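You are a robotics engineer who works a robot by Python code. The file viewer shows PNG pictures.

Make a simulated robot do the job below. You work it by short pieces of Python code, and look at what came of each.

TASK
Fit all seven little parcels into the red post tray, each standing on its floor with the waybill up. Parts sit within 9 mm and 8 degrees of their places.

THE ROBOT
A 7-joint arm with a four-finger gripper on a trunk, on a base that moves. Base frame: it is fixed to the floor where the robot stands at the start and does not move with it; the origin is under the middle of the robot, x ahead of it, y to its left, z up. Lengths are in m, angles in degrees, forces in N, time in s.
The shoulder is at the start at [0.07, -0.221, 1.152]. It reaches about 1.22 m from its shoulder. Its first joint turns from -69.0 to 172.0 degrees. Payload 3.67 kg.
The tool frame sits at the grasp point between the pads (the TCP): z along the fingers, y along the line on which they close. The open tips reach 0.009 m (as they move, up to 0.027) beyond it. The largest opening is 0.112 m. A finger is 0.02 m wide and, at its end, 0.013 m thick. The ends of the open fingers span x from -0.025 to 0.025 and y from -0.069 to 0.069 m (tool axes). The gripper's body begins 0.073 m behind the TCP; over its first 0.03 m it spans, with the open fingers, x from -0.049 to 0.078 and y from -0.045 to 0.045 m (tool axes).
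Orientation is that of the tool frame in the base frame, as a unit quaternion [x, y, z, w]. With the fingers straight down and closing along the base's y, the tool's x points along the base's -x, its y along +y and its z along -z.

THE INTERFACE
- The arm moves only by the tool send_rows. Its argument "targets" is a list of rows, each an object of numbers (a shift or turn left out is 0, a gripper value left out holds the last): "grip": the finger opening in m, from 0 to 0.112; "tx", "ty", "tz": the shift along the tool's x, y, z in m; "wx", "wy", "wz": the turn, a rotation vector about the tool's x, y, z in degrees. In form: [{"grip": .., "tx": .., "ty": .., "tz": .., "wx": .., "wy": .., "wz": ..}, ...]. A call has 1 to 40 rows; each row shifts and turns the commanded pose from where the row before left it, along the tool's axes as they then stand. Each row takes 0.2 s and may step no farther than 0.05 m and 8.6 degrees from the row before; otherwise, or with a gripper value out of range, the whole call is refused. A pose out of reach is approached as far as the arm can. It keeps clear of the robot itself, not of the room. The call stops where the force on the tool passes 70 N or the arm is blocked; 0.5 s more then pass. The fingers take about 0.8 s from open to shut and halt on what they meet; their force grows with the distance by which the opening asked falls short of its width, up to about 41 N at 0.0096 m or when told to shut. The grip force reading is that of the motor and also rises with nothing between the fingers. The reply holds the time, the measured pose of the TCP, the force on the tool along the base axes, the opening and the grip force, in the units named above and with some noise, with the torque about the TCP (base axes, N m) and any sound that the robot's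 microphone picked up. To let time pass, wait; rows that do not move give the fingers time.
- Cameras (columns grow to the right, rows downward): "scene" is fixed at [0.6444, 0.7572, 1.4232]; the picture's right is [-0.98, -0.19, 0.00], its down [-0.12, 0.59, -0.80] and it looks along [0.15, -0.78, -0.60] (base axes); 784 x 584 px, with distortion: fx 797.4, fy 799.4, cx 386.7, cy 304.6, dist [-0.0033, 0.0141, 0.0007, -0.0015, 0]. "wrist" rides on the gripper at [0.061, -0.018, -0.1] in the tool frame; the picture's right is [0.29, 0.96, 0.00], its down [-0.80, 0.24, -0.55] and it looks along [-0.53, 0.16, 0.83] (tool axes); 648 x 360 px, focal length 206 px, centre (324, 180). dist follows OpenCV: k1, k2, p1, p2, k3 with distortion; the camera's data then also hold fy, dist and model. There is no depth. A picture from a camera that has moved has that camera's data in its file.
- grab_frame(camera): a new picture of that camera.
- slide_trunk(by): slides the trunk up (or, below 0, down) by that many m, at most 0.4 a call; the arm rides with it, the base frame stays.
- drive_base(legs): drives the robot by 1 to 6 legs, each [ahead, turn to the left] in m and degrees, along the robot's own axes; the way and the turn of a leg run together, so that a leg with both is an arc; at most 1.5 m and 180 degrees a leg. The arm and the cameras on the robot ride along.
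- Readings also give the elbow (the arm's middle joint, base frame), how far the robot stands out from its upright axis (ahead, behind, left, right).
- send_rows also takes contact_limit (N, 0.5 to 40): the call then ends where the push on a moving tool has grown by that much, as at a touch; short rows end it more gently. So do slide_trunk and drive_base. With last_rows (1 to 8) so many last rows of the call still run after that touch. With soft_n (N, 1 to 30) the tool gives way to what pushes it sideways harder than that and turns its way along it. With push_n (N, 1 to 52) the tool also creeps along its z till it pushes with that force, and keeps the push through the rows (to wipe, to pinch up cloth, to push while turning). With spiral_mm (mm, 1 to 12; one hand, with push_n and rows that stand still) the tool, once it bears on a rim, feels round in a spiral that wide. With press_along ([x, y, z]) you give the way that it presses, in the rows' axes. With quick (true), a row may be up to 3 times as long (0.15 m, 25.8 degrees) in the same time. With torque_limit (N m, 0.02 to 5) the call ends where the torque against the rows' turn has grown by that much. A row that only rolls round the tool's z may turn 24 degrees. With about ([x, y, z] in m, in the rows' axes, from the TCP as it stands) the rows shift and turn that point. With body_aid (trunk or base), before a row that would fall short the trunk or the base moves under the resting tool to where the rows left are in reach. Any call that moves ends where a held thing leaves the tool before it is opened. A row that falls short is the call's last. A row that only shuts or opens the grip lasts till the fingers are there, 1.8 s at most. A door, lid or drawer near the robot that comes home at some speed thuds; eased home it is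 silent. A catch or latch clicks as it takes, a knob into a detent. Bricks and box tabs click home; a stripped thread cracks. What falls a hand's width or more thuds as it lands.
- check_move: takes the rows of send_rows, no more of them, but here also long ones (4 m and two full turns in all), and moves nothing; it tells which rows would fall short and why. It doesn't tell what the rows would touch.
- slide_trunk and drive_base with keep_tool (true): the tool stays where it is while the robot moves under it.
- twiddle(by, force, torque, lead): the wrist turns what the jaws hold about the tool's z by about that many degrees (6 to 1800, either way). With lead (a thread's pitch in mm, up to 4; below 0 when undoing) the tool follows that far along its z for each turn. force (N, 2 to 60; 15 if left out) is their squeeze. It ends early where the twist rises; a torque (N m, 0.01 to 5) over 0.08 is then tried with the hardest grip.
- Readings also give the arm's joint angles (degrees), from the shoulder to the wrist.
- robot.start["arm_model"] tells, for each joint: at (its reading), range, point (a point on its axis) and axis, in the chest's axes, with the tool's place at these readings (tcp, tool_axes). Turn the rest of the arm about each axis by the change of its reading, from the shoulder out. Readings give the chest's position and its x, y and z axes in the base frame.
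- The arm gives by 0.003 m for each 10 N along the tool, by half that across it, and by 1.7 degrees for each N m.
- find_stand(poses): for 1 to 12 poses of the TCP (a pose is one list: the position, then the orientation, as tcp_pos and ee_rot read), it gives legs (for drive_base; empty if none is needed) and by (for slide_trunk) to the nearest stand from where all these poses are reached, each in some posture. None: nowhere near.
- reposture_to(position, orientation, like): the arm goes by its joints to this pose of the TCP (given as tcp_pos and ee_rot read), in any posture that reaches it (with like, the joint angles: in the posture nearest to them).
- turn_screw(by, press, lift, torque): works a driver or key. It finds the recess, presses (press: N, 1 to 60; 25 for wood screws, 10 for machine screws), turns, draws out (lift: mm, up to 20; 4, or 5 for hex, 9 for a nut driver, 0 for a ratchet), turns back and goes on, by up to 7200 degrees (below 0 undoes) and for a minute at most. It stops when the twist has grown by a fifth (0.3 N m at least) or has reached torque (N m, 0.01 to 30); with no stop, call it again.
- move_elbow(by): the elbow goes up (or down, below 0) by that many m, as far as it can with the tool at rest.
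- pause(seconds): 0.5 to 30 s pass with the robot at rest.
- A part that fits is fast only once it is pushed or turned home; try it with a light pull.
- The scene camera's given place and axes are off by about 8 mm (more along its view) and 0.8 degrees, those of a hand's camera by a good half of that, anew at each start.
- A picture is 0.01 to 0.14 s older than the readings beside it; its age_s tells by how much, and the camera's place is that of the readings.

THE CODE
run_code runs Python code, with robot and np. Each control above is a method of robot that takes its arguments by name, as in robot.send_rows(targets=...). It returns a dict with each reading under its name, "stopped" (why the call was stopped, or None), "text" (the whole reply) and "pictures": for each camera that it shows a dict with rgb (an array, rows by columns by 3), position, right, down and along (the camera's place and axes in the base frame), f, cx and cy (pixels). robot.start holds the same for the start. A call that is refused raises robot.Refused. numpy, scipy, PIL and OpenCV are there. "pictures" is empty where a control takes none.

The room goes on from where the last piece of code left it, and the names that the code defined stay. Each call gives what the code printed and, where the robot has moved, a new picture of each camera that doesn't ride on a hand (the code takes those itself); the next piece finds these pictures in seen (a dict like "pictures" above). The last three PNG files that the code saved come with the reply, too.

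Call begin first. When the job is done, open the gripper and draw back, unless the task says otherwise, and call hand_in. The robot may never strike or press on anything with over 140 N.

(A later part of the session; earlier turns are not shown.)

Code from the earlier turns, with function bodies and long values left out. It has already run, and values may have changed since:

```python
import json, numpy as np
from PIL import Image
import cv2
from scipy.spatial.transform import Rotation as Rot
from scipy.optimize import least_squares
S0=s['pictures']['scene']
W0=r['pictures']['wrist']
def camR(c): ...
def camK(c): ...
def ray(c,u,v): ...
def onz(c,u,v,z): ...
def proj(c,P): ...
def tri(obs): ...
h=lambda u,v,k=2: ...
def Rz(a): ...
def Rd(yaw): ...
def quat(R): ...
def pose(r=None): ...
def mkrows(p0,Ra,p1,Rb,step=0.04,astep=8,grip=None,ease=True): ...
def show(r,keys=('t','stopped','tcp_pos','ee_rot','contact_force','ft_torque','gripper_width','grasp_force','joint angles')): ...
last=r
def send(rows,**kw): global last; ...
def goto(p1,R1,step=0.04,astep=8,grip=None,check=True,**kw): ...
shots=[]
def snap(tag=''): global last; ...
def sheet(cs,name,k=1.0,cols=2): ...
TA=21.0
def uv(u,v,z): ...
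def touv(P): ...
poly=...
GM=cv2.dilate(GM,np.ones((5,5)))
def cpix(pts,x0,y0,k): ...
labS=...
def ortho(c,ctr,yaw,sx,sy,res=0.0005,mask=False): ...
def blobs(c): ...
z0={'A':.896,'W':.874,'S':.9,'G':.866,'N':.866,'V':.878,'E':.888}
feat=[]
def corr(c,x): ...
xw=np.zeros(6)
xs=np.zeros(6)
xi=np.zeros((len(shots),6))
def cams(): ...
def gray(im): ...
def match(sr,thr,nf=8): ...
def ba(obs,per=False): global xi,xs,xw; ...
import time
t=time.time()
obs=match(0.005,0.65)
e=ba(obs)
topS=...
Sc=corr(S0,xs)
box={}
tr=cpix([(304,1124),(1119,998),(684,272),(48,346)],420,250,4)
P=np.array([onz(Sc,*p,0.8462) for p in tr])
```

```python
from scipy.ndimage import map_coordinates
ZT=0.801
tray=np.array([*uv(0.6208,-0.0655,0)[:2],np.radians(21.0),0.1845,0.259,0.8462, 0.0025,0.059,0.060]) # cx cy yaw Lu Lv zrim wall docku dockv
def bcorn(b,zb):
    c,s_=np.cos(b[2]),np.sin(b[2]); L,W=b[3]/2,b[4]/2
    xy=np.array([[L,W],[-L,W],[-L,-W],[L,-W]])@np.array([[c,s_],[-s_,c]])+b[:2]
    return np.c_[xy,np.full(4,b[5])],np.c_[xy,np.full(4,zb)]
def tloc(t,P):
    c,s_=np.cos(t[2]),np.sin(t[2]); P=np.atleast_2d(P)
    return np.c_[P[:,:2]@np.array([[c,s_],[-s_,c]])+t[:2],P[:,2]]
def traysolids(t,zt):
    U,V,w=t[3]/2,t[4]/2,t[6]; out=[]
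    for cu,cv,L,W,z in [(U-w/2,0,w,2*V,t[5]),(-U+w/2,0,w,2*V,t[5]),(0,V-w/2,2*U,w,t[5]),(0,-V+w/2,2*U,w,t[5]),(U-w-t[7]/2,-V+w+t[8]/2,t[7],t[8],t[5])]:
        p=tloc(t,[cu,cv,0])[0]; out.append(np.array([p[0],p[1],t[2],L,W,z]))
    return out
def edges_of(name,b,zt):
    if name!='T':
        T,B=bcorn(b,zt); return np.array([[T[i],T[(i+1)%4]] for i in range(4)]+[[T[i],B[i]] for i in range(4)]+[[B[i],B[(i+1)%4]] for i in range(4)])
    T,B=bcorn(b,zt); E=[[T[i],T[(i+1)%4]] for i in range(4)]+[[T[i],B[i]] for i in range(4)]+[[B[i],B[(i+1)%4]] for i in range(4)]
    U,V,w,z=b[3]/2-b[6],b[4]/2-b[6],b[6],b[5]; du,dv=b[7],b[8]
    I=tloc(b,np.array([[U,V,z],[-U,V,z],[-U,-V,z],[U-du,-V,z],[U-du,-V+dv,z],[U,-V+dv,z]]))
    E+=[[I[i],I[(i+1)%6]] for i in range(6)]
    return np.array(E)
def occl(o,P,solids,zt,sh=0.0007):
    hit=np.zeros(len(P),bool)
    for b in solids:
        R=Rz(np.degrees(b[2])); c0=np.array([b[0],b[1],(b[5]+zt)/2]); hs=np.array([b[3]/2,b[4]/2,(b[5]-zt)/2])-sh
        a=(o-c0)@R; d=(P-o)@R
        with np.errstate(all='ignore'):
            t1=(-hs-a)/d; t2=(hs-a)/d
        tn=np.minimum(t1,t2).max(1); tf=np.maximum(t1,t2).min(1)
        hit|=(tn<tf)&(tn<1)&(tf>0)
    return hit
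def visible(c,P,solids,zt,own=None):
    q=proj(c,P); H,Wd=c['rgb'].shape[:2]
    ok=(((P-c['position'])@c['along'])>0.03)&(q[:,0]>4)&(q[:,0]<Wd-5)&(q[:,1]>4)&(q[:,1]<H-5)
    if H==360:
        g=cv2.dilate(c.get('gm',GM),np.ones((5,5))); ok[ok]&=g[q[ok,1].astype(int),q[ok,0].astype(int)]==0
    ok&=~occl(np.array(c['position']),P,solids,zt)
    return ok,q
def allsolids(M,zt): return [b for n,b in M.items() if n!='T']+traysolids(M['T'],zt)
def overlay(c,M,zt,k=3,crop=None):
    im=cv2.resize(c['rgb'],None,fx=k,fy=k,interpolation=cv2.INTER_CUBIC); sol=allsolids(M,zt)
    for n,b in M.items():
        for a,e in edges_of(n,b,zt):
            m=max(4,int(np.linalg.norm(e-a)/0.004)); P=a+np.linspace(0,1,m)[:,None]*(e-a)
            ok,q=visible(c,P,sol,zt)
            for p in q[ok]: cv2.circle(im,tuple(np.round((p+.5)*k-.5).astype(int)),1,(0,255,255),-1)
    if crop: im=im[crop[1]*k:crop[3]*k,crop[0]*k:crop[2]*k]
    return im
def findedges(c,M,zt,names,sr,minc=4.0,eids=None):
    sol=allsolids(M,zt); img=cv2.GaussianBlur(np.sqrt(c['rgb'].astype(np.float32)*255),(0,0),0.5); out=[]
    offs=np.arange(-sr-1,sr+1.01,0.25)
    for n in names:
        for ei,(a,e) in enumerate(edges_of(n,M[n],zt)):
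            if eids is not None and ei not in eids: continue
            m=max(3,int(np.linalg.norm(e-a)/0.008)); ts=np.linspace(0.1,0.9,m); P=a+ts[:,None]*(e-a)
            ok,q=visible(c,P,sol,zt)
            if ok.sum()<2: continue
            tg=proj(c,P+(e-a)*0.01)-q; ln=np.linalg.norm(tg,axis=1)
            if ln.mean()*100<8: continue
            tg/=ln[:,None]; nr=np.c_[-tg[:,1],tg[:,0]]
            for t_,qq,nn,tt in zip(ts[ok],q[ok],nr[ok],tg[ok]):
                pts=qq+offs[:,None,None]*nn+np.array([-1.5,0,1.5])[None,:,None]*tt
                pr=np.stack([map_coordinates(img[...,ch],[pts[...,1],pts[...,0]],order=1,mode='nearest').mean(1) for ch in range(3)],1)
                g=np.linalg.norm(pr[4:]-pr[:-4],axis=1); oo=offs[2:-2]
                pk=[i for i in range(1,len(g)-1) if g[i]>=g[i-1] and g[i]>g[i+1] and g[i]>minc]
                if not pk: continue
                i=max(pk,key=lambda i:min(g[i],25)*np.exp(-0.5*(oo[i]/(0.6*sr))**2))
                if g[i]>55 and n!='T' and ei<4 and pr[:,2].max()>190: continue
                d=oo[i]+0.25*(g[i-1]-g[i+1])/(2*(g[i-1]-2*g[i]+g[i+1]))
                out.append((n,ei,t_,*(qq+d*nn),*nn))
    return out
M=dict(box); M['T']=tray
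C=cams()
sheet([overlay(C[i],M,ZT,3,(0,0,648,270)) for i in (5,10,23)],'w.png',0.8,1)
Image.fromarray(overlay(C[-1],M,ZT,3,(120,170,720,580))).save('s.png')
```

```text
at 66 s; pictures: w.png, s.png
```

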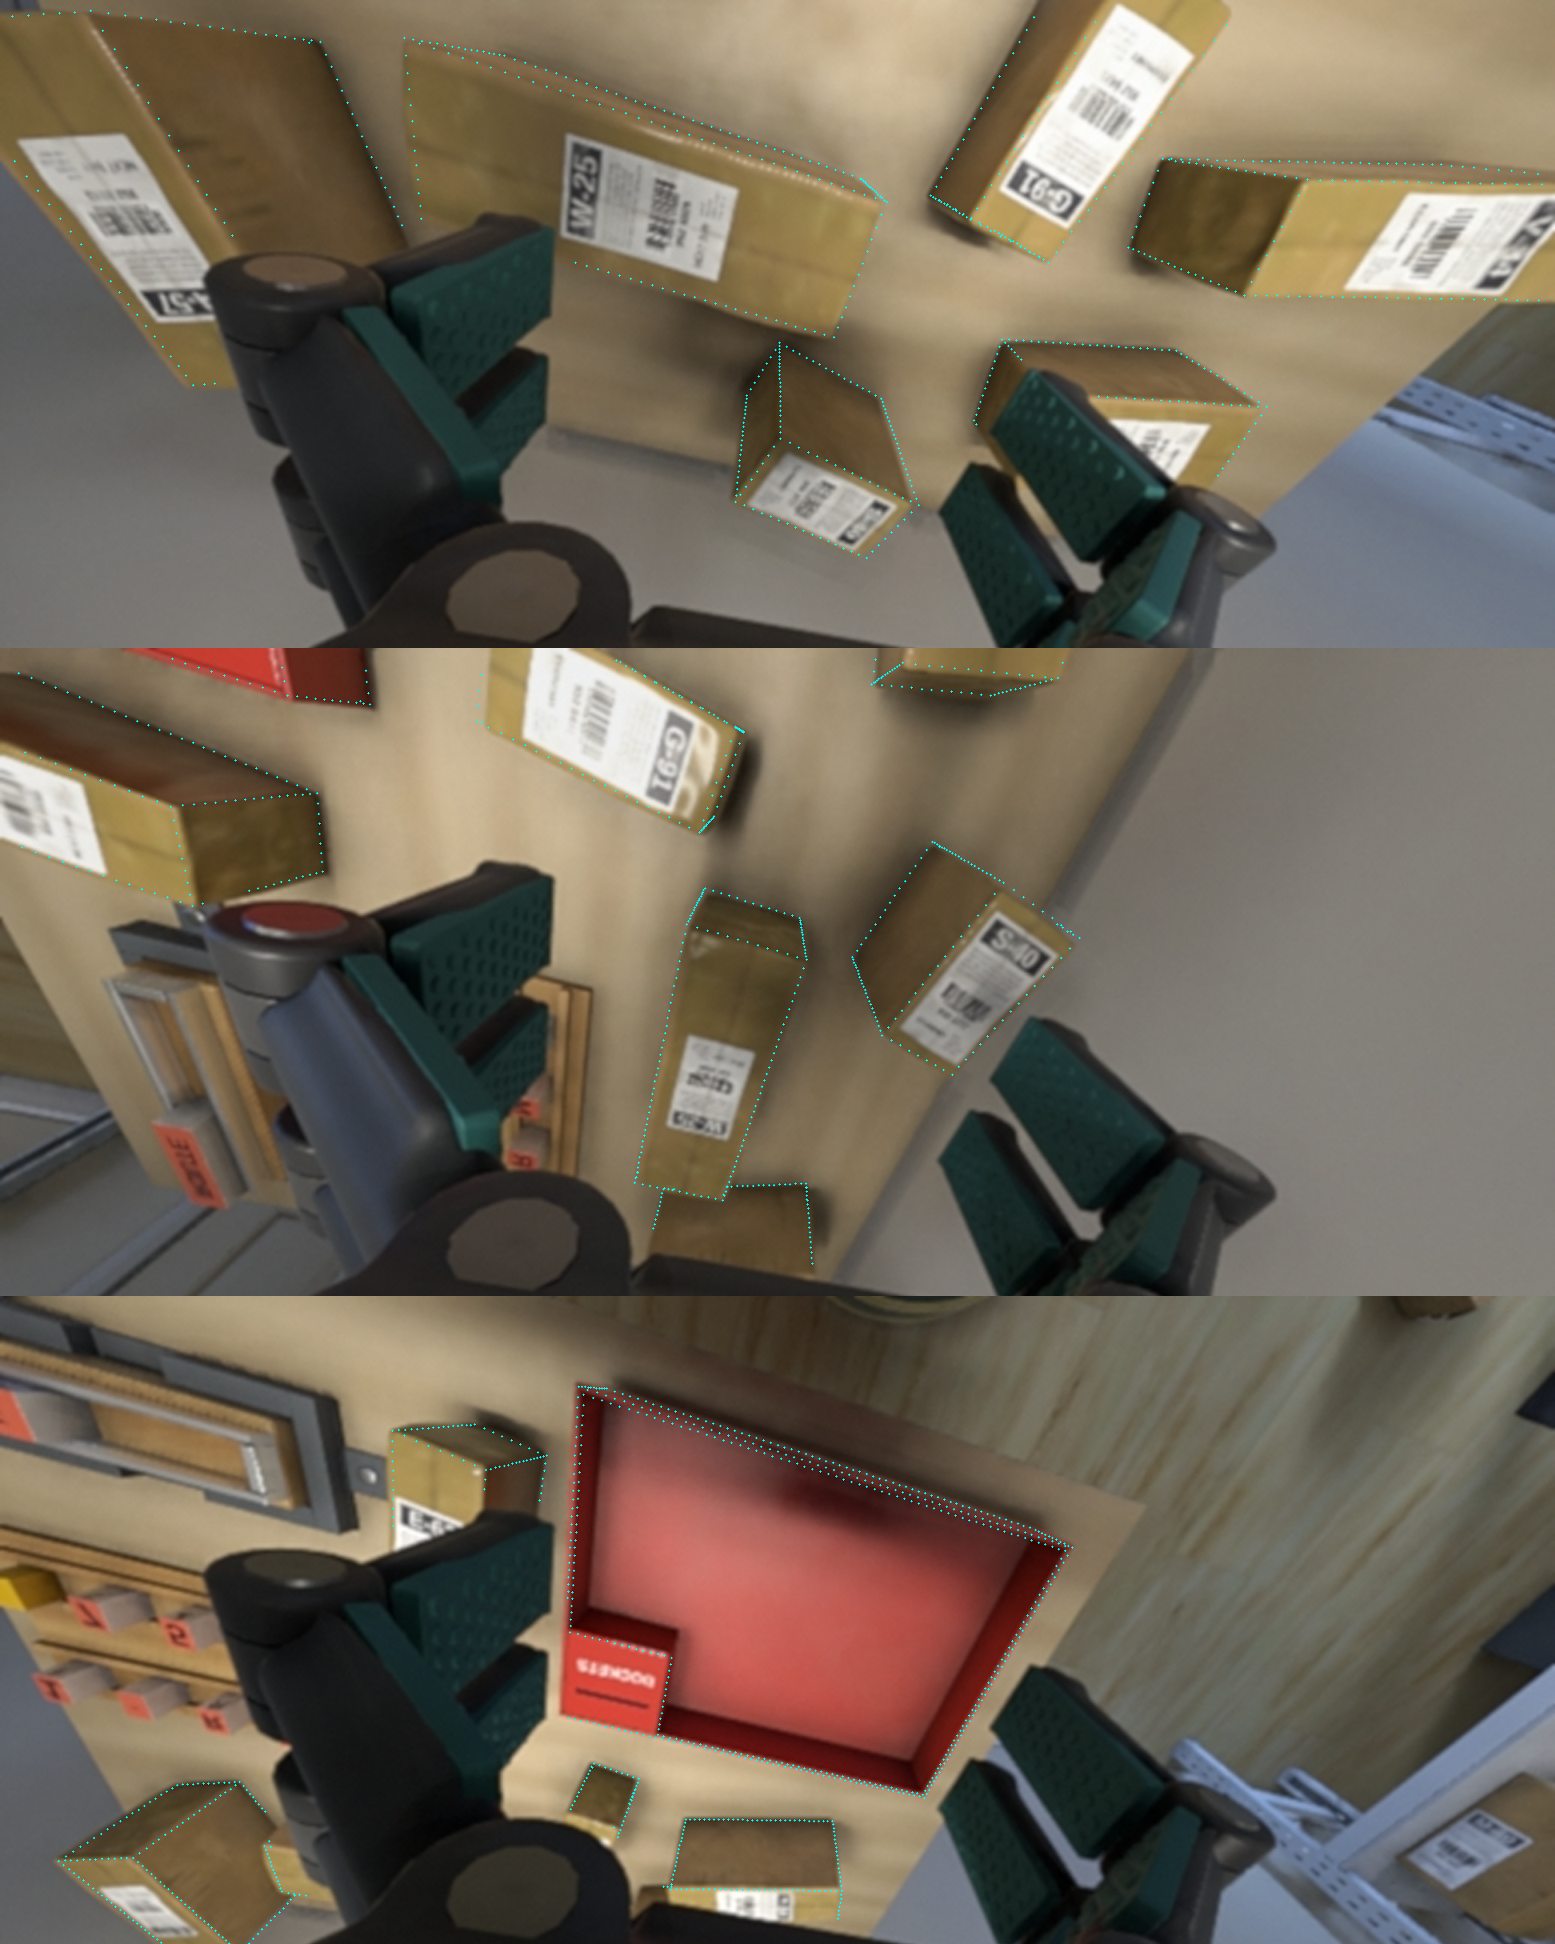

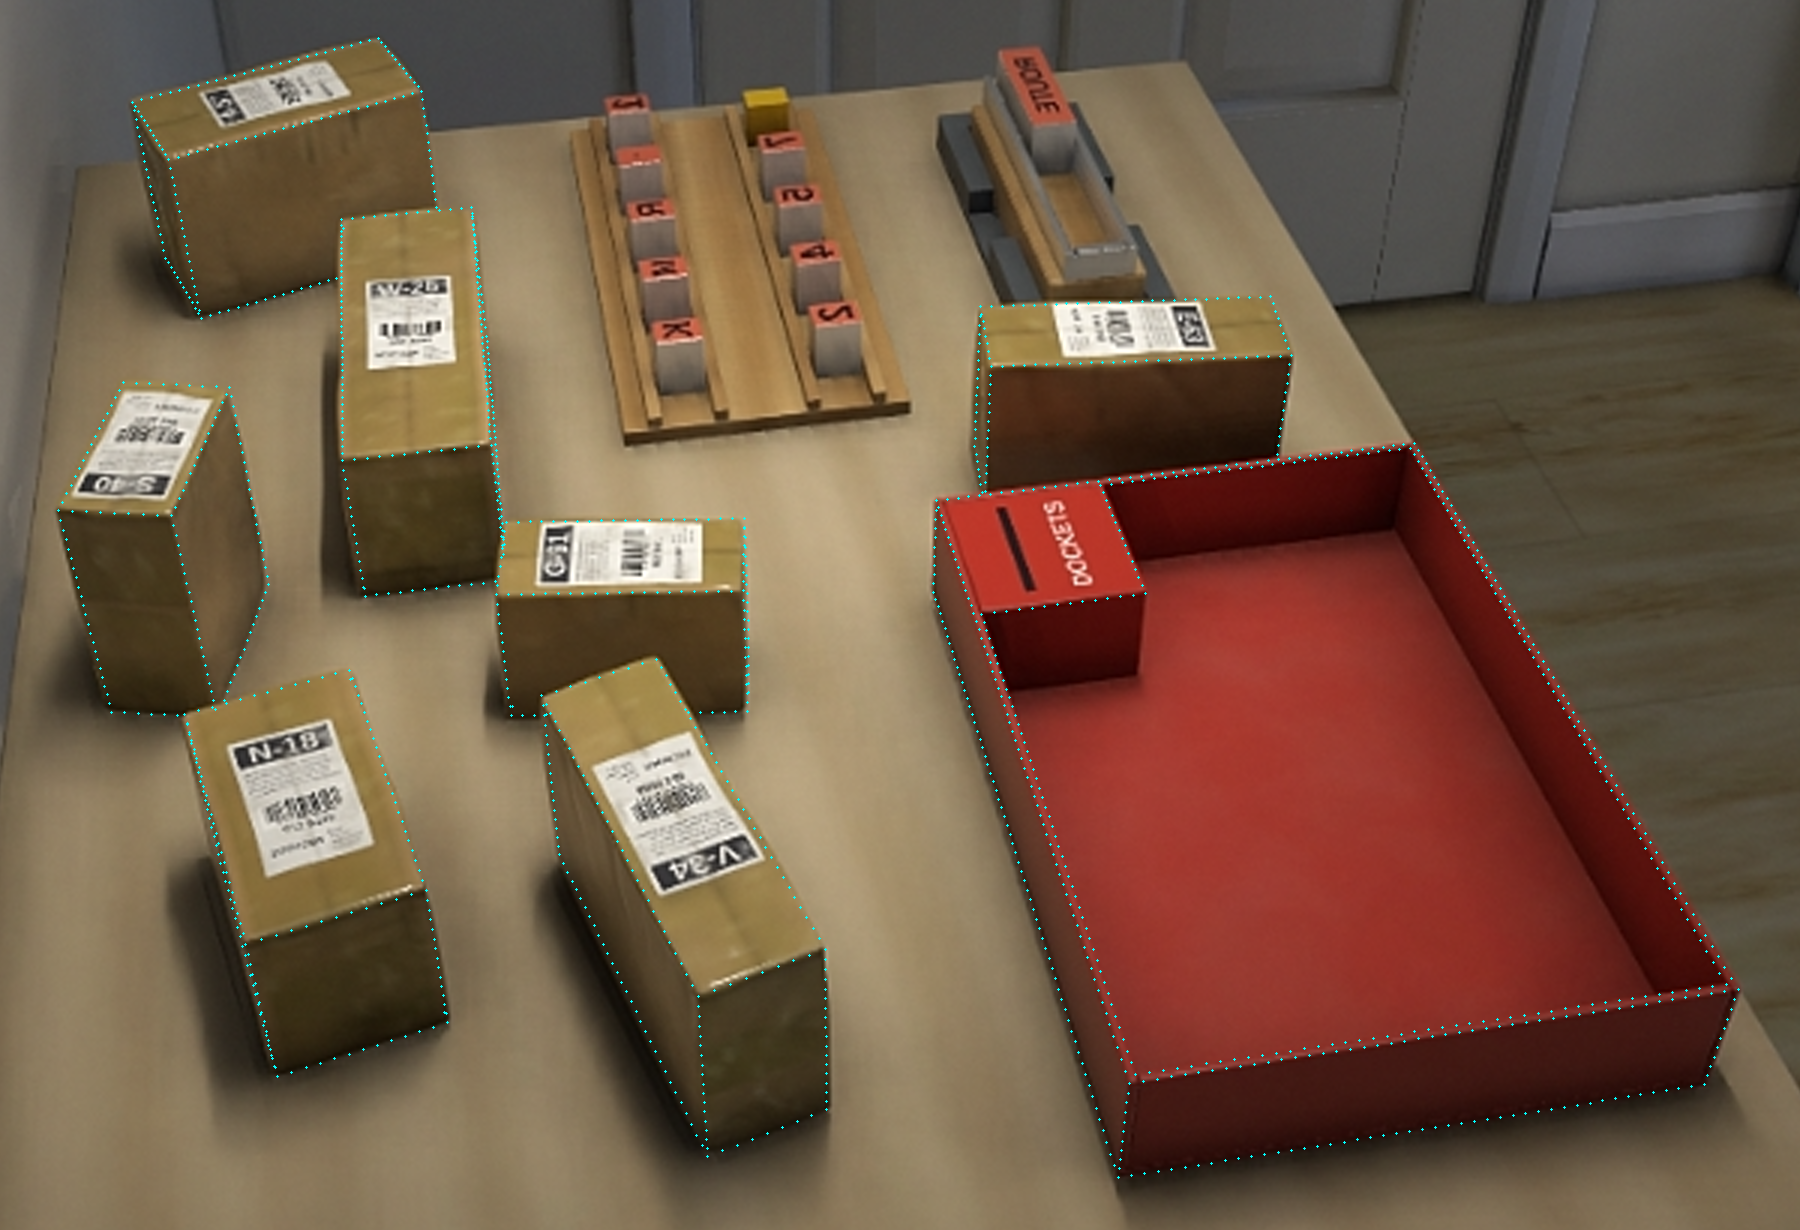

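```python
dims={'A':(8,4),'W':(11,4),'S':(5,3),'G':(6,3),'N':(7,4),'V':(9,3),'E':(8,3)}
g=np.full((12,17),'.'); g[8:,:4]='#'; sols=[]
def rec(rem,pl):
    fr=np.argwhere(g=='.')
    if len(fr)==0: sols.append((g.copy(),dict(pl))); return
    i,j=fr[0]
    for n in rem:
        for a,b in (dims[n],dims[n][::-1]):
            if i+a<=12 and j+b<=17 and (g[i:i+a,j:j+b]=='.').all():
                g[i:i+a,j:j+b]=n; pl[n]=(int(i),int(j),a,b); rec(rem-{n},pl); g[i:i+a,j:j+b]='.'; del pl[n]
rec(set(dims),{})
print(len(sols))
for gg,pl in sols: print(pl); print('\n'.join(''.join(r_[::-1]) for r_ in gg[::-1])); print()

from scipy.sparse import lil_matrix
def fitall(sr):
    global xw,xs,xi,M,ZT
    C=cams(); names=list(M); ns=len(shots)
    E=[findedges(c,M,ZT,names,sr) for c in C]
    idx={};k=13
    for n in names: idx[n]=slice(k,k+len(M[n])); k+=len(M[n])
    x0=np.r_[xw,xs,ZT,np.concatenate([M[n] for n in names]),xi.ravel()]
    base={};kk=0
    for n in names: base[n]=kk; kk+=len(edges_of(n,M[n],ZT))
    D=[(np.array([base[e[0]]+e[1] for e in Ei],int),np.array([e[2:] for e in Ei]).reshape(-1,5),np.array([0.5 if e[0]=='T' else 1.0 for e in Ei])) for Ei in E]
    def fun(x):
        e=x[k:].reshape(-1,6); Cc=[corr(c,x[:6]+e[i]) for i,c in enumerate(shots)]+[corr(S0,x[6:12])]
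        ED=np.concatenate([edges_of(n,x[idx[n]],x[12]) for n in names]); r=[]
        for c,(ii,d,sg) in zip(Cc,D):
            if len(ii)==0: continue
            P=ED[ii,0]+d[:,:1]*(ED[ii,1]-ED[ii,0]); r.append(((proj(c,P)-d[:,1:3])*d[:,3:5]).sum(1)/sg)
        r.append((e/np.r_[[.0002]*3,[.0007]*3]).ravel()); r.append(x[:6]/np.r_[[.004]*3,[.008]*3])
        return np.concatenate(r)
    x=x0.copy()
    for it in range(3):
        f0=fun(x); J=np.stack([(fun(x+1e-6*np.eye(len(x))[i])-f0)/1e-6 for i in range(len(x))],1) if it==0 else J
        w=1/(1+(f0/0.8)**2); w[-(6*ns+6):]=1
        x-=np.linalg.solve(J.T@(w[:,None]*J)+np.eye(len(x))*1e2,J.T@(w*f0))
    xw,xs,ZT=x[:6],x[6:12],x[12]; xi=x[k:].reshape(-1,6); M={n:x[idx[n]] for n in names}
    print(len(f0),np.median(abs(f0)),'xw',xw,'xs',xs,'ZT',ZT,'xi',xi.std(0))
t=time.time()
for sr in (3,2.5,2): fitall(sr)
for n,b in M.items(): print(n,b,round(np.degrees(b[2]),2),round(b[5]-ZT,4))
print(time.time()-t)
```

```text
1
{'E': (0, 0, 8, 3), 'W': (0, 3, 4, 11), 'V': (0, 14, 9, 3), 'A': (4, 3, 4, 8), 'S': (4, 11, 5, 3), 'N': (8, 4, 4, 7), 'G': (9, 11, 3, 6)}
GGGGGGNNNNNNN####
GGGGGGNNNNNNN####
GGGGGGNNNNNNN####
VVVSSSNNNNNNN####
VVVSSSAAAAAAAAEEE
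VVVSSSAAAAAAAAEEE
VVVSSSAAAAAAAAEEE
VVVSSSAAAAAAAAEEE
VVVWWWWWWWWWWWEEE
VVVWWWWWWWWWWWEEE
VVVWWWWWWWWWWWEEE
VVVWWWWWWWWWWWEEE

8029 0.5592334640708448 xw [-0.0003  0.0018  0.001   0.0023 -0.0038 -0.0041] xs [ 0.0015 -0.0017  0.0179  0.0112  0.0096 -0.0073] ZT 0.7996822805454971 xi [0.0001 0.0002 0.0002 0.0006 0.0005 0.0004]
8118 0.5018575026691926 xw [-0.0003  0.0019  0.001   0.0025 -0.004  -0.0042] xs [ 0.0013 -0.0011  0.0177  0.0104  0.0094 -0.0073] ZT 0.7995437477227095 xi [0.0002 0.0002 0.0002 0.0008 0.0006 0.0005]
8120 0.4761403641712322 xw [-0.0004  0.0018  0.0011  0.0027 -0.0041 -0.0043] xs [ 0.001  -0.0003  0.0179  0.0095  0.0091 -0.0071] ZT 0.7994905882213013 xi [0.0002 0.0003 0.0002 0.0008 0.0006 0.0006]
A [ 1.0548 -0.1017 -2.4552  0.1152  0.055   0.8825] -140.67 0.083
W [0.9507 0.0295 1.9166 0.1607 0.0552 0.8666] 109.81 0.0671
S [1.0023 0.1518 1.6712 0.0708 0.0389 0.8941] 95.75 0.0946
G [ 0.8382  0.1376 -2.9231  0.0851  0.0391  0.8576] -167.48 0.0581
N [0.9058 0.2704 2.1518 0.1008 0.0553 0.8626] 123.29 0.0631
V [0.7861 0.266  2.1996 0.1302 0.0403 0.8746] 126.03 0.0751
E [ 0.6727 -0.0115 -2.898   0.1153  0.0384  0.8702] -166.05 0.0707
T [0.6029 0.1608 0.3667 0.185  0.2595 0.8448 0.002  0.0606 0.0597] 21.01 0.0453
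25.66704750061035
at 66 s; pictures: none, as the robot has not moved
```

```python
PL=sols[0][1]; ZT=float(ZT)
Sc=corr(S0,xs); Wc=corr(W0,xw)
print('far edge',touv([onz(Sc,*h(*p),ZT) for p in [(291,452),(262,700),(232,920),(201,1160)]]))
print('floor/skirting',touv([onz(Wc,*h(*p),0) for p in [(695,297),(1020,268)]]))
for n in 'GNEVWSA': print(n,touv([*M[n][:2],M[n][5]]))
r=goto(uv(0.62,-0.06,0.98),Rd(-69)); 
r=send([dict(grip=0.039)]); show(r)
c=snap(); sheet([c],'w.png',2,1)
```

```text
far edge [[ 1.0546 -0.5671  0.7995]
 [ 1.053  -0.2897  0.7995]
 [ 1.054  -0.1186  0.7995]
 [ 1.0541  0.0199  0.7995]]
floor/skirting [[1.0467 0.2029 0.    ]
 [1.0294 1.2074 0.    ]]
G [ 0.8319 -0.1719  0.8576]
N [ 0.9425 -0.0722  0.8626]
E [ 0.6239 -0.2518  0.8702]
V [ 0.8293 -0.0334  0.8746]
W [ 0.8981 -0.3132  0.8666]
S [ 0.9901 -0.2175  0.8941]
A [ 0.9483 -0.473   0.8825]
{'t': 70.0, 'stopped': None, 'tcp_pos': [0.5999, 0.1642, 0.9814], 'ee_rot': [0.567, 0.824, 0.0, -0.003], 'contact_force': [-0.1, -0.4, -0.3], 'ft_torque': [0.03, 0.02, 0.01], 'gripper_width': 0.0395, 'grasp_force': 0.0, 'joint angles': [119.1, 35.9, 64.7, 127.0, 105.3, 70.5, -7.8]}
at 71 s; pictures: scene, w.png
```

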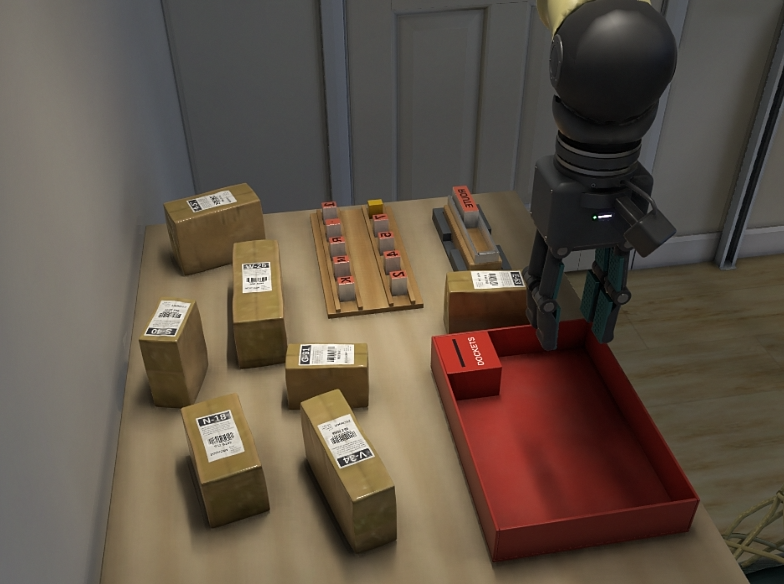

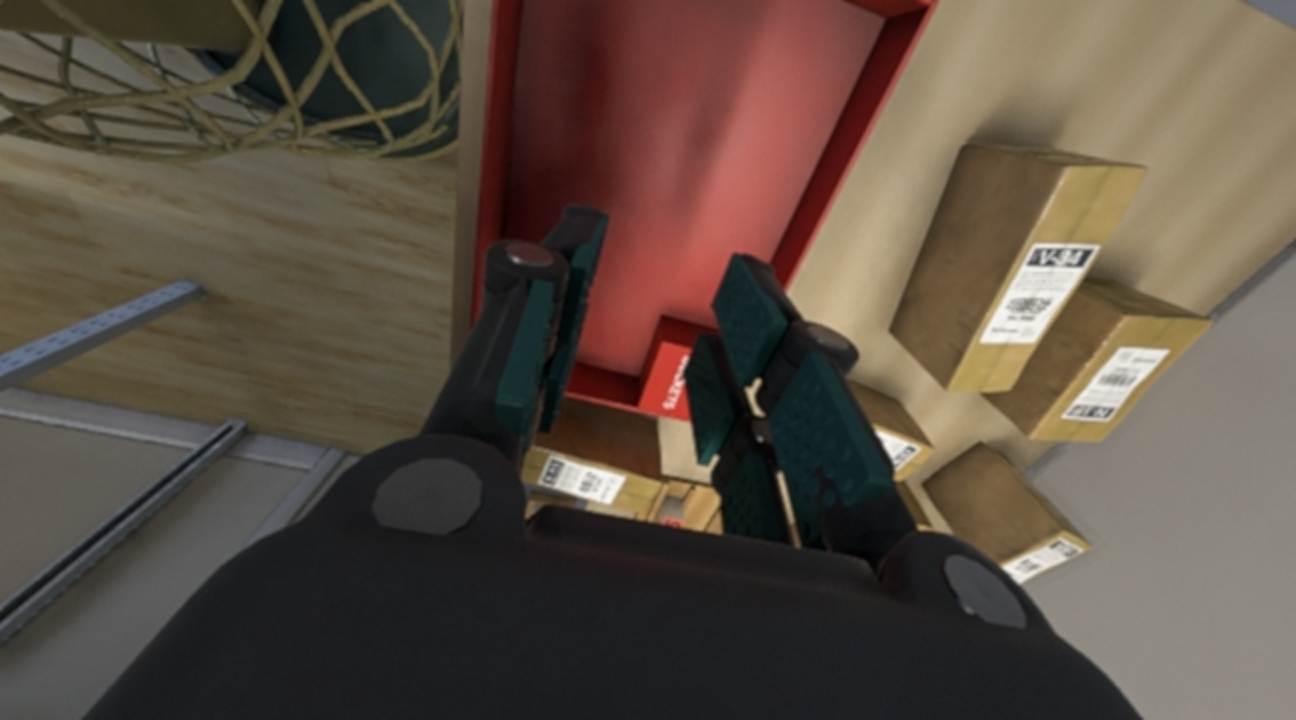

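```python
def meas(n=3):
    global last
    rs=[robot.pause(seconds=0.5) for _ in range(n)]
    p=np.mean([r['tcp_pos'] for r in rs],0); R=Rot.from_quat([r['ee_rot'] for r in rs]).mean()
    last=dict(rs[-1]); last['tcp_pos']=p.tolist(); last['ee_rot']=R.as_quat().tolist()
    last['contact_force']=np.mean([r['contact_force'] for r in rs],0).round(2).tolist(); last['ft_torque']=np.mean([r['ft_torque'] for r in rs],0).round(3).tolist()
    last['gripper_width']=float(np.mean([r['gripper_width'] for r in rs]))
    return rs
for r in meas(5): print(r['tcp_pos'],r['ee_rot'],r['contact_force'],r['gripper_width'])
def err(p1,R1):
    p,R=pose(); return (touv(np.array(p1)-p)*1000).round(2),np.degrees(touv(Rot.from_matrix(R1@R.T).as_rotvec())).round(2)
def fine(p1,R1,n=2,tol=0.0004,**kw):
    for i in range(n+1):
        meas(2); p,R=pose(); e=err(p1,R1)
        if (np.linalg.norm(np.array(p1)-p)<tol and np.linalg.norm(e[1])<0.15) or i==n: break
        send(mkrows(p,R,np.array(p1),R1)+[{}],**kw)
    return e
def down(d,lim=3,step=0.002):
    n=int(np.ceil(d/step)); return send([dict(tz=d/n)]*n,contact_limit=lim)
p1=uv(0.61,-0.05,0.842); goto(p1,Rd(-69)); print(fine(p1,Rd(-69)))
r=down(0.02,3,0.001); print(r['text']); meas(2); show(last)
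```

```text
[0.5999, 0.1643, 0.9814] [0.567, 0.824, 0.0, -0.003] [-0.8, 0.4, -0.6] 0.0395
[0.5999, 0.1642, 0.9814] [0.567, 0.824, 0.0, -0.003] [-0.2, -1.2, -0.7] 0.0395
[0.5999, 0.1642, 0.9814] [0.567, 0.824, 0.0, -0.003] [-0.3, -0.8, -0.2] 0.0395
[0.5999, 0.1642, 0.9814] [0.567, 0.824, 0.0, -0.003] [0.0, 0.0, -0.5] 0.0395
[0.5999, 0.1642, 0.9814] [0.567, 0.824, 0.0, -0.003] [-0.1, 0.1, -0.6] 0.0395
(array([-0.39, -0.89, -0.6 ]), array([-0.22,  0.12,  0.06]))
STOPPED stopped in row 10: the force on the tool changed by as much as was asked; the commanded pose now lies on the row's line, as far along as the tool got
t: 81.4
tcp_pos: [0.5883, 0.1721, 0.8337]
ee_rot: [0.567, 0.824, 0.002, 0.0]
contact_force: [0.5, 0.0, 1.5]
ft_torque: [-0.01, 0.0, 0.01]
gripper_width: 0.0395
grasp_force: 0.0
joint angles: [108.3, 31.3, 57.0, 126.9, 88.8, 62.2, 0.5]
elbow: [0.7055, -0.2387, 1.2801]
joints allow a turn about the tool's z of: [170.0, -170.0]
trunk travel left (down, up): [-0.602, 0.238]
robot x, y, heading: [0.0664, 0.0258, 20.1]
stands out: [0.605, 0.28, 0.3, 0.558]
chest position: [0.066, 0.0242, 1.1542]
chest axes: [[0.9397, 0.342, -0.0002], [-0.342, 0.9397, 0.0003], [0.0003, -0.0002, 1.0]]
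stopped in row 10: the force on the tool changed by as much as was asked; the commanded pose now lies on the row's line, as far along as the tool got
{'t': 82.4, 'stopped': None, 'tcp_pos': [0.5884, 0.1723, 0.8345], 'ee_rot': [0.5668670852509362, 0.8238068399413957, 0.0019995311649063006, 0.0], 'contact_force': [-0.05, -0.05, 0.5], 'ft_torque': [-0.045, 0.0, -0.005], 'gripper_width': 0.0395, 'grasp_force': 0.1, 'joint angles': [108.2, 31.2, 57.0, 126.9, 88.8, 62.2, 0.5]}
at 82 s; pictures: scene
```

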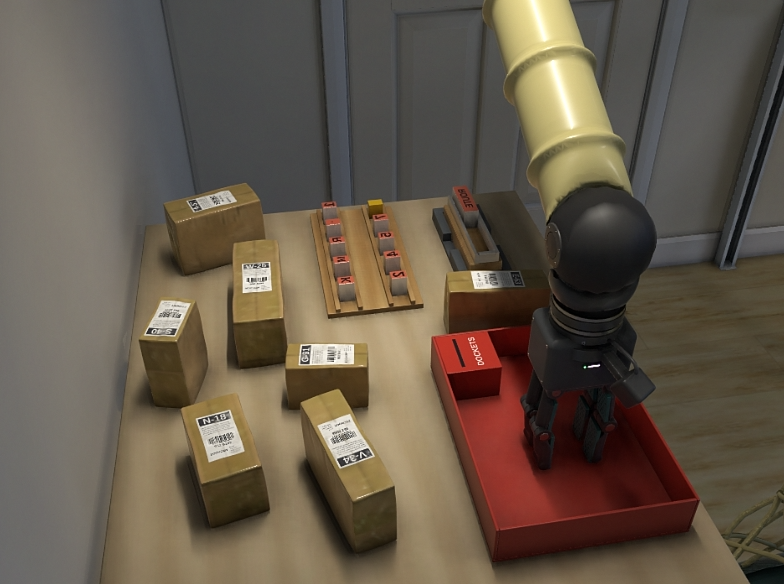

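```python
for i in range(6):
    send([dict(tz=0.0005),{}]); meas(2); print(last['tcp_pos'],last['contact_force'],last['ft_torque'])
    if last['contact_force'][2]>5: break
for i in range(4):
    send([dict(tz=-0.001),{}]); meas(2); print(last['tcp_pos'],last['contact_force'],last['ft_torque'])
```

```text
[0.5885, 0.1723, 0.8344] [-0.45, 0.4, 2.95] [-0.045, 0.045, -0.025]
[0.5885, 0.1723, 0.8344] [-0.2, 0.65, 2.4] [-0.06, 0.04, -0.025]
[0.5886, 0.1722, 0.8344] [-1.2, 2.65, 5.7] [-0.015, 0.02, -0.015]
[0.5886, 0.1722, 0.8344] [-1.15, 1.1, 3.2] [-0.055, -0.005, 0.01]
[0.5888, 0.172, 0.8344] [0.6, 0.5, 0.55] [0.0, 0.0, -0.005]
[0.58745, 0.1725, 0.83485] [-0.45, 0.15, 0.1] [-0.015, -0.005, -0.01]
[0.588, 0.1703, 0.8357] [0.3, 0.05, -0.5] [-0.005, -0.015, 0.02]
at 94 s; pictures: scene
```

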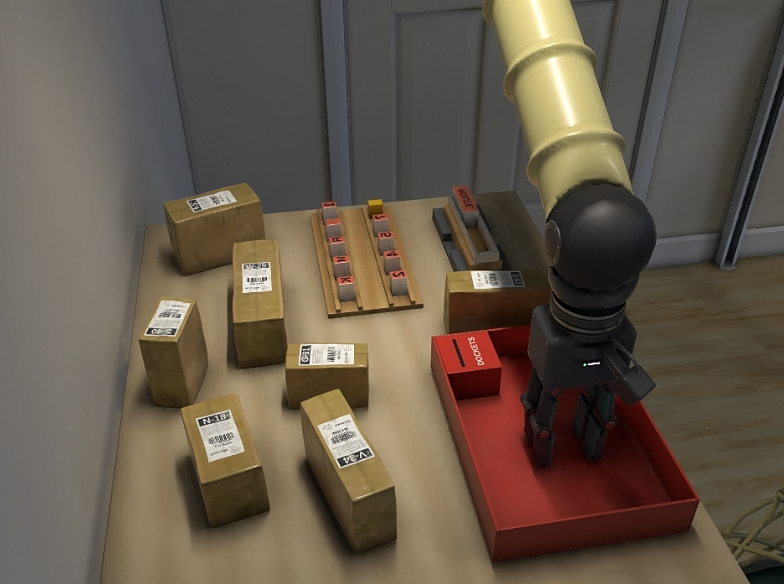

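```python
def touch(d=0.02):
    r=down(d,4,0.001); z1=r['tcp_pos'][2]; send([dict(tz=0.0008),{}]); meas(2); print('touch',z1,last['tcp_pos'],last['contact_force'],last['gripper_width'])
for g_ in (0.054,0.070):
    send([dict(tz=-0.006),{}]); send([dict(grip=g_)]); touch()
send([dict(tz=-0.02)]*5); send([dict(grip=0.039)])
goto(uv(0.765,-0.262,0.94),Rd(-69)); goto(uv(0.765,-0.262,0.84),Rd(-69),step=0.02); touch()
c=snap(); shots.pop(); sheet([c],'w.png',2,1)
send([dict(tz=-0.02)]*6)
```

```text
STOPPED stopped in row 11: the force on the tool changed by as much as was asked; the commanded pose now lies on the row's line, as far along as the tool got
touch 0.8322 [0.5869, 0.1714, 0.8322] [0.15, -0.9, 0.15] 0.0541
STOPPED stopped in row 10: the force on the tool changed by as much as was asked; the commanded pose now lies on the row's line, as far along as the tool got
touch 0.8303 [0.5881, 0.1712, 0.8301] [0.45, -0.7, 3.1] 0.0698
STOPPED stopped in row 15: the force on the tool changed by as much as was asked; the commanded pose now lies on the row's line, as far along as the tool got
touch 0.8265 [0.80845, 0.0297, 0.827] [-0.25, 1.05, 2.65] 0.0392
at 118 s; pictures: scene, w.png
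```

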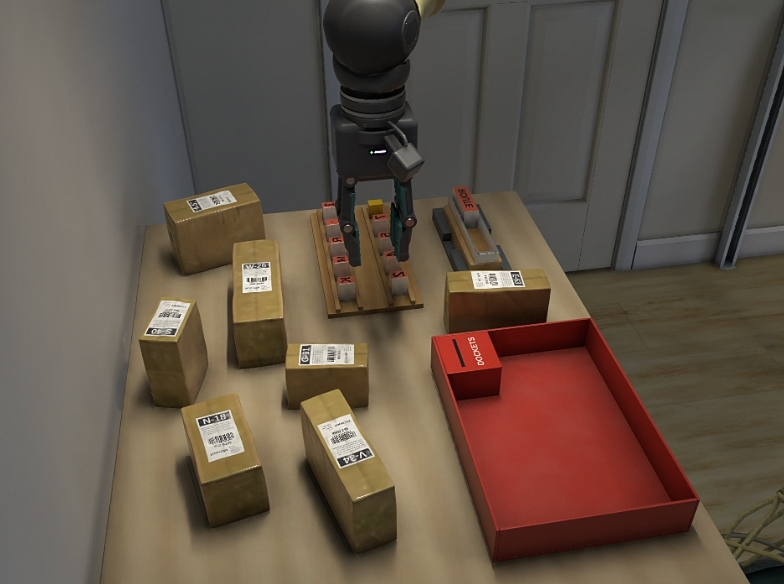

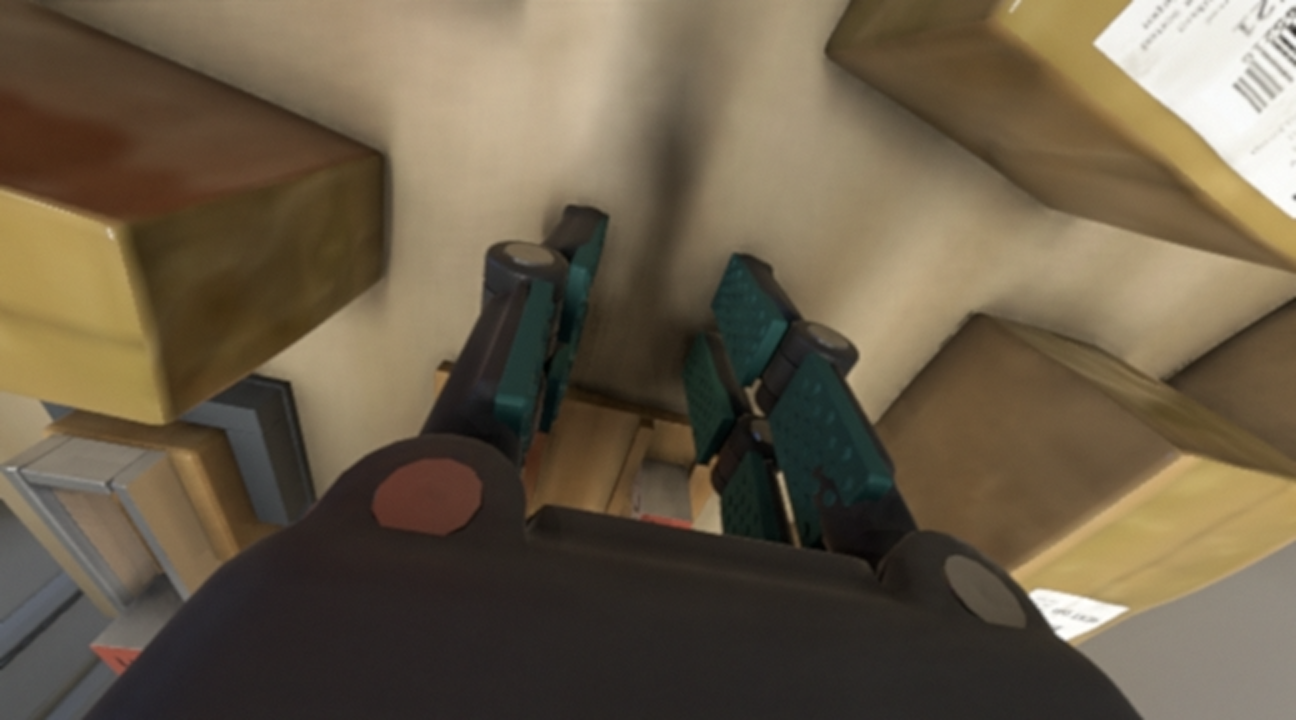

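```python
ZF=ZT+0.0074
def tipoff(g): return float(np.interp(g,[0.02,0.039,0.054,0.070,0.112],[0.0285,0.0275,0.0253,0.0232,0.011]))
meas(1); cmd=list(pose())
def sendc(p1,R1,step=0.035,astep=7,grip=None,check=True,blend=0.25,hold=0,**kw):
    global cmd
    p1=np.array(p1,float); rows=mkrows(cmd[0],cmd[1],p1,R1,step,astep,grip,ease='contact_limit' not in kw)+[{}]*hold
    if check:
        c=robot.check_move(targets=rows[:40])['text']
        if 'every row is in reach' not in c: raise RuntimeError(c)
    p0=cmd[0]; r=send(rows,**kw); p,R=pose()
    if r['stopped']:
        d=p1-p0; t_=np.clip((p-p0)@d/(d@d+1e-12),0,1); cmd=[p0+t_*d,R1 if Rot.from_matrix(R1@cmd[1].T).magnitude()<0.02 else R]
    else:
        cmd=[p1+blend*(p-p1),Rot.from_rotvec(blend*Rot.from_matrix(R@R1.T).as_rotvec()).as_matrix()@R1]
    return r
def settle(p1,R1,n=3,tol=0.0006,atol=0.25):
    for i in range(n):
        e=err(p1,R1)
        if np.linalg.norm(e[0][:2])<tol*1000 and abs(e[0][2])<1.0 and np.linalg.norm(e[1])<atol: break
        p,R=pose(); cmd[0]=cmd[0]+0.4*(p-cmd[0]); cmd[1]=Rot.from_rotvec(0.4*Rot.from_matrix(R@cmd[1].T).as_rotvec()).as_matrix()@cmd[1]
        sendc(p1,R1,check=False,blend=0,hold=2)
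    return err(p1,R1)
def wcam():
    c=dict(robot.grab_frame(camera='wrist')['pictures']['wrist']); c=corr(c,xw); c['tcp']=pose(); return c
def scam():
    return corr(dict(robot.grab_frame(camera='scene')['pictures']['scene']),xs)
NOGM=np.zeros_like(GM)
def near(a,ref): return a+180*np.round((ref-a)/180)
def approach(n,yawref,depth,extra=0.022,zs=0.985):
    b=M[n]; yaw=near(np.degrees(b[2]),yawref); R=Rd(yaw); g_=b[4]+extra
    p=np.array([b[0],b[1],b[5]-depth+tipoff(b[4]-0.002)])
    if cmd[0][2]<zs-0.01: sendc([*cmd[0][:2],zs],cmd[1])
    sendc([p[0],p[1],zs],R,grip=g_)
    ph=p+[0,0,depth+0.008]; sendc(ph,R,step=0.02); print('hover',settle(ph,R),last['joint angles'])
    return p,R
pg,Rg=approach('G',12,0.015)
c=wcam(); c['gm']=NOGM; Image.fromarray(overlay(c,M,ZT,2)).save('w.png')
r=sendc(pg,Rg,step=0.003,contact_limit=5,hold=1); print(settle(pg,Rg)); show(last)
c=wcam(); c['gm']=NOGM; Image.fromarray(overlay(c,M,ZT,2)).save('w2.png')
```

```text
hover (array([-0.09,  0.81,  0.03]), array([ 0.11, -0.03,  0.01])) [106.1, 38.7, 63.4, 100.0, 100.0, 72.2, -115.7]
(array([ 0.43, -0.36, -0.47]), array([ 0.11, -0.03,  0.01]))
{'t': 129.0, 'stopped': None, 'tcp_pos': [0.8377, 0.1378, 0.8707], 'ee_rot': [-0.109, 0.994, -0.001, 0.0], 'contact_force': [0.7, 0.2, 0.4], 'ft_torque': [-0.01, 0.04, -0.01], 'gripper_width': 0.061, 'grasp_force': 0.1, 'joint angles': [104.7, 38.3, 62.7, 99.7, 98.9, 70.6, -115.4]}
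at 129 s; pictures: scene, w.png, w2.png
```

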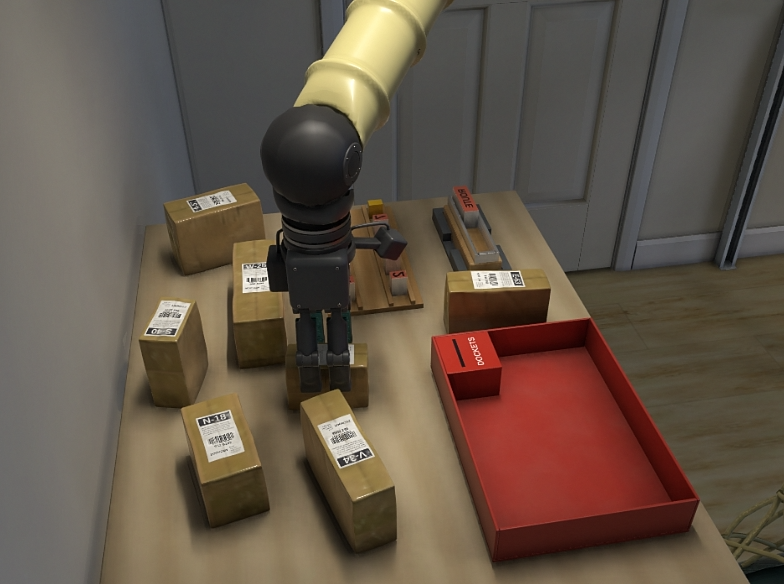

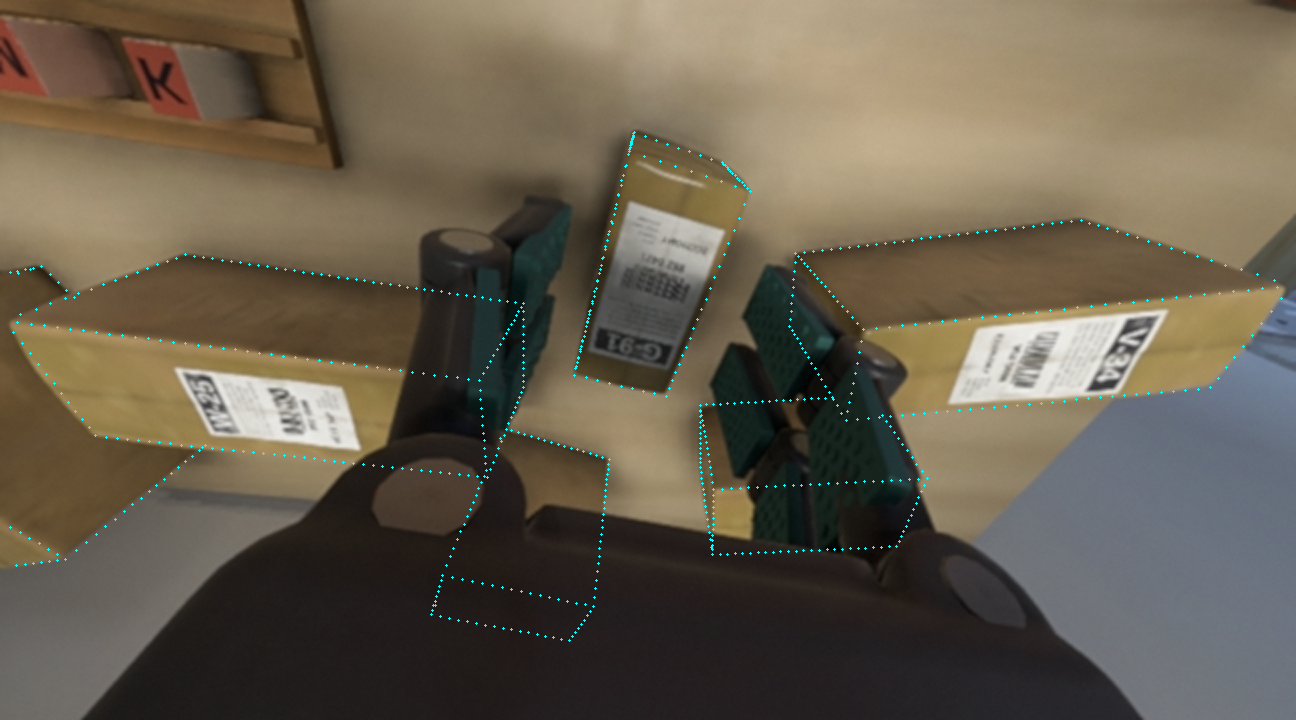

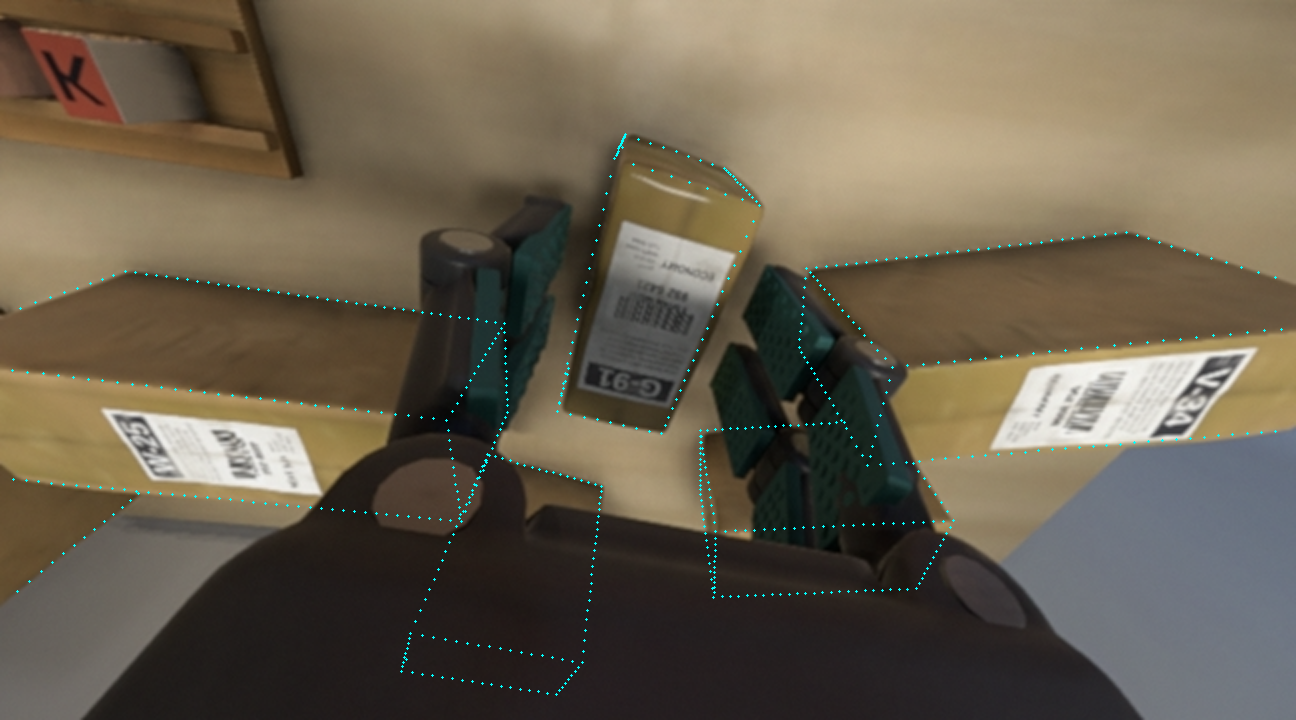

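```python
held={}
def grasp(n,sq=0.006):
    b=M[n]; c0=wcam(); meas(2); f0=np.array(last['contact_force'])
    send([dict(grip=b[4]+0.004)]); send([dict(grip=b[4]-sq),{},{}]); show(last)
    p,R=pose(); c1=wcam()
    held.clear(); held.update(n=n,dz=p[2]-b[5],L=b[3],W=b[4],H=b[5]-ZT,f0=f0)
    o=R.T@(np.array([b[0],b[1],b[5]])-p); held['o']=np.array([o[0],0,o[2]]); print('top centre in tool',o)
    return c0,c1
def heldbox(p=None,R=None):
    if p is None: p,R=pose()
    L,W,H=held['L']/2,held['W']/2,held['H']; Q=held.get('Q',np.eye(3))
    T=np.array([[L,W,0],[-L,W,0],[-L,-W,0],[L,-W,0]]); B=T+[0,0,H]
    return (T@Q.T+held['o'])@R.T+p,(B@Q.T+held['o'])@R.T+p
def drawheld(im,c,k,off=(0,0)):
    T,B=heldbox()
    for a,e in [[T[i],T[(i+1)%4]] for i in range(4)]+[[T[i],B[i]] for i in range(4)]+[[B[i],B[(i+1)%4]] for i in range(4)]:
        P=a+np.linspace(0,1,max(4,int(np.linalg.norm(e-a)/0.004)))[:,None]*(e-a)
        for q in proj(c,P): cv2.circle(im,tuple(np.round((q-off+.5)*k-.5).astype(int)),1,(255,0,255),-1)
    return im
def look(name='w.png',crop=(400,200,720,580),ks=3):
    Mx={n:b for n,b in M.items() if n!=held.get('n')}
    c=wcam(); c['gm']=NOGM; a=overlay(c,Mx,ZT,3,(120,0,520,280))
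    if held: drawheld(a,c,3,(120,0))
    Image.fromarray(a).save(name)
    s_=scam(); b=overlay(s_,Mx,ZT,ks,crop)
    if held: drawheld(b,s_,ks,crop[:2])
    Image.fromarray(np.ascontiguousarray(b)).save('s.png'); return c,s_
c0,c1=grasp('G')
sendc(cmd[0]+[0,0,0.03],cmd[1],step=0.01); meas(3); show(last); print(held)
c,s_=look(crop=(230,250,430,440),ks=5)
```

```text
{'t': 132.0, 'stopped': None, 'tcp_pos': [0.8383, 0.137, 0.8706], 'ee_rot': [-0.11, 0.994, 0.004, -0.001], 'contact_force': [-0.1, -1.0, 0.2], 'ft_torque': [0.0, 0.03, -0.01], 'gripper_width': 0.0423, 'grasp_force': 35.6, 'joint angles': [104.6, 38.6, 62.8, 99.9, 99.0, 70.3, -115.6]}
top centre in tool [-0.0001  0.0005  0.013 ]
{'t': 135.0, 'stopped': None, 'tcp_pos': [0.8381333333333333, 0.1379, 0.8995000000000001], 'ee_rot': [0.10999158596549813, -0.9939239677245923, -0.003999694035109024, 0.000999923508777256], 'contact_force': [-0.27, -0.2, -0.6], 'ft_torque': [-0.003, -0.01, -0.003], 'gripper_width': 0.0423, 'grasp_force': 35.4, 'joint angles': [106.6, 38.9, 63.5, 100.2, 100.6, 72.1, -116.0]}
{'n': 'G', 'dz': np.float64(0.012970032007624699), 'L': np.float64(0.08514464789064574), 'W': np.float64(0.03913495697830672), 'H': np.float64(0.058139379771074085), 'f0': array([0.  , 0.05, 0.3 ]), 'o': array([-0.0001,  0.    ,  0.013 ])}
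at 135 s; pictures: scene, w.png, s.png
```

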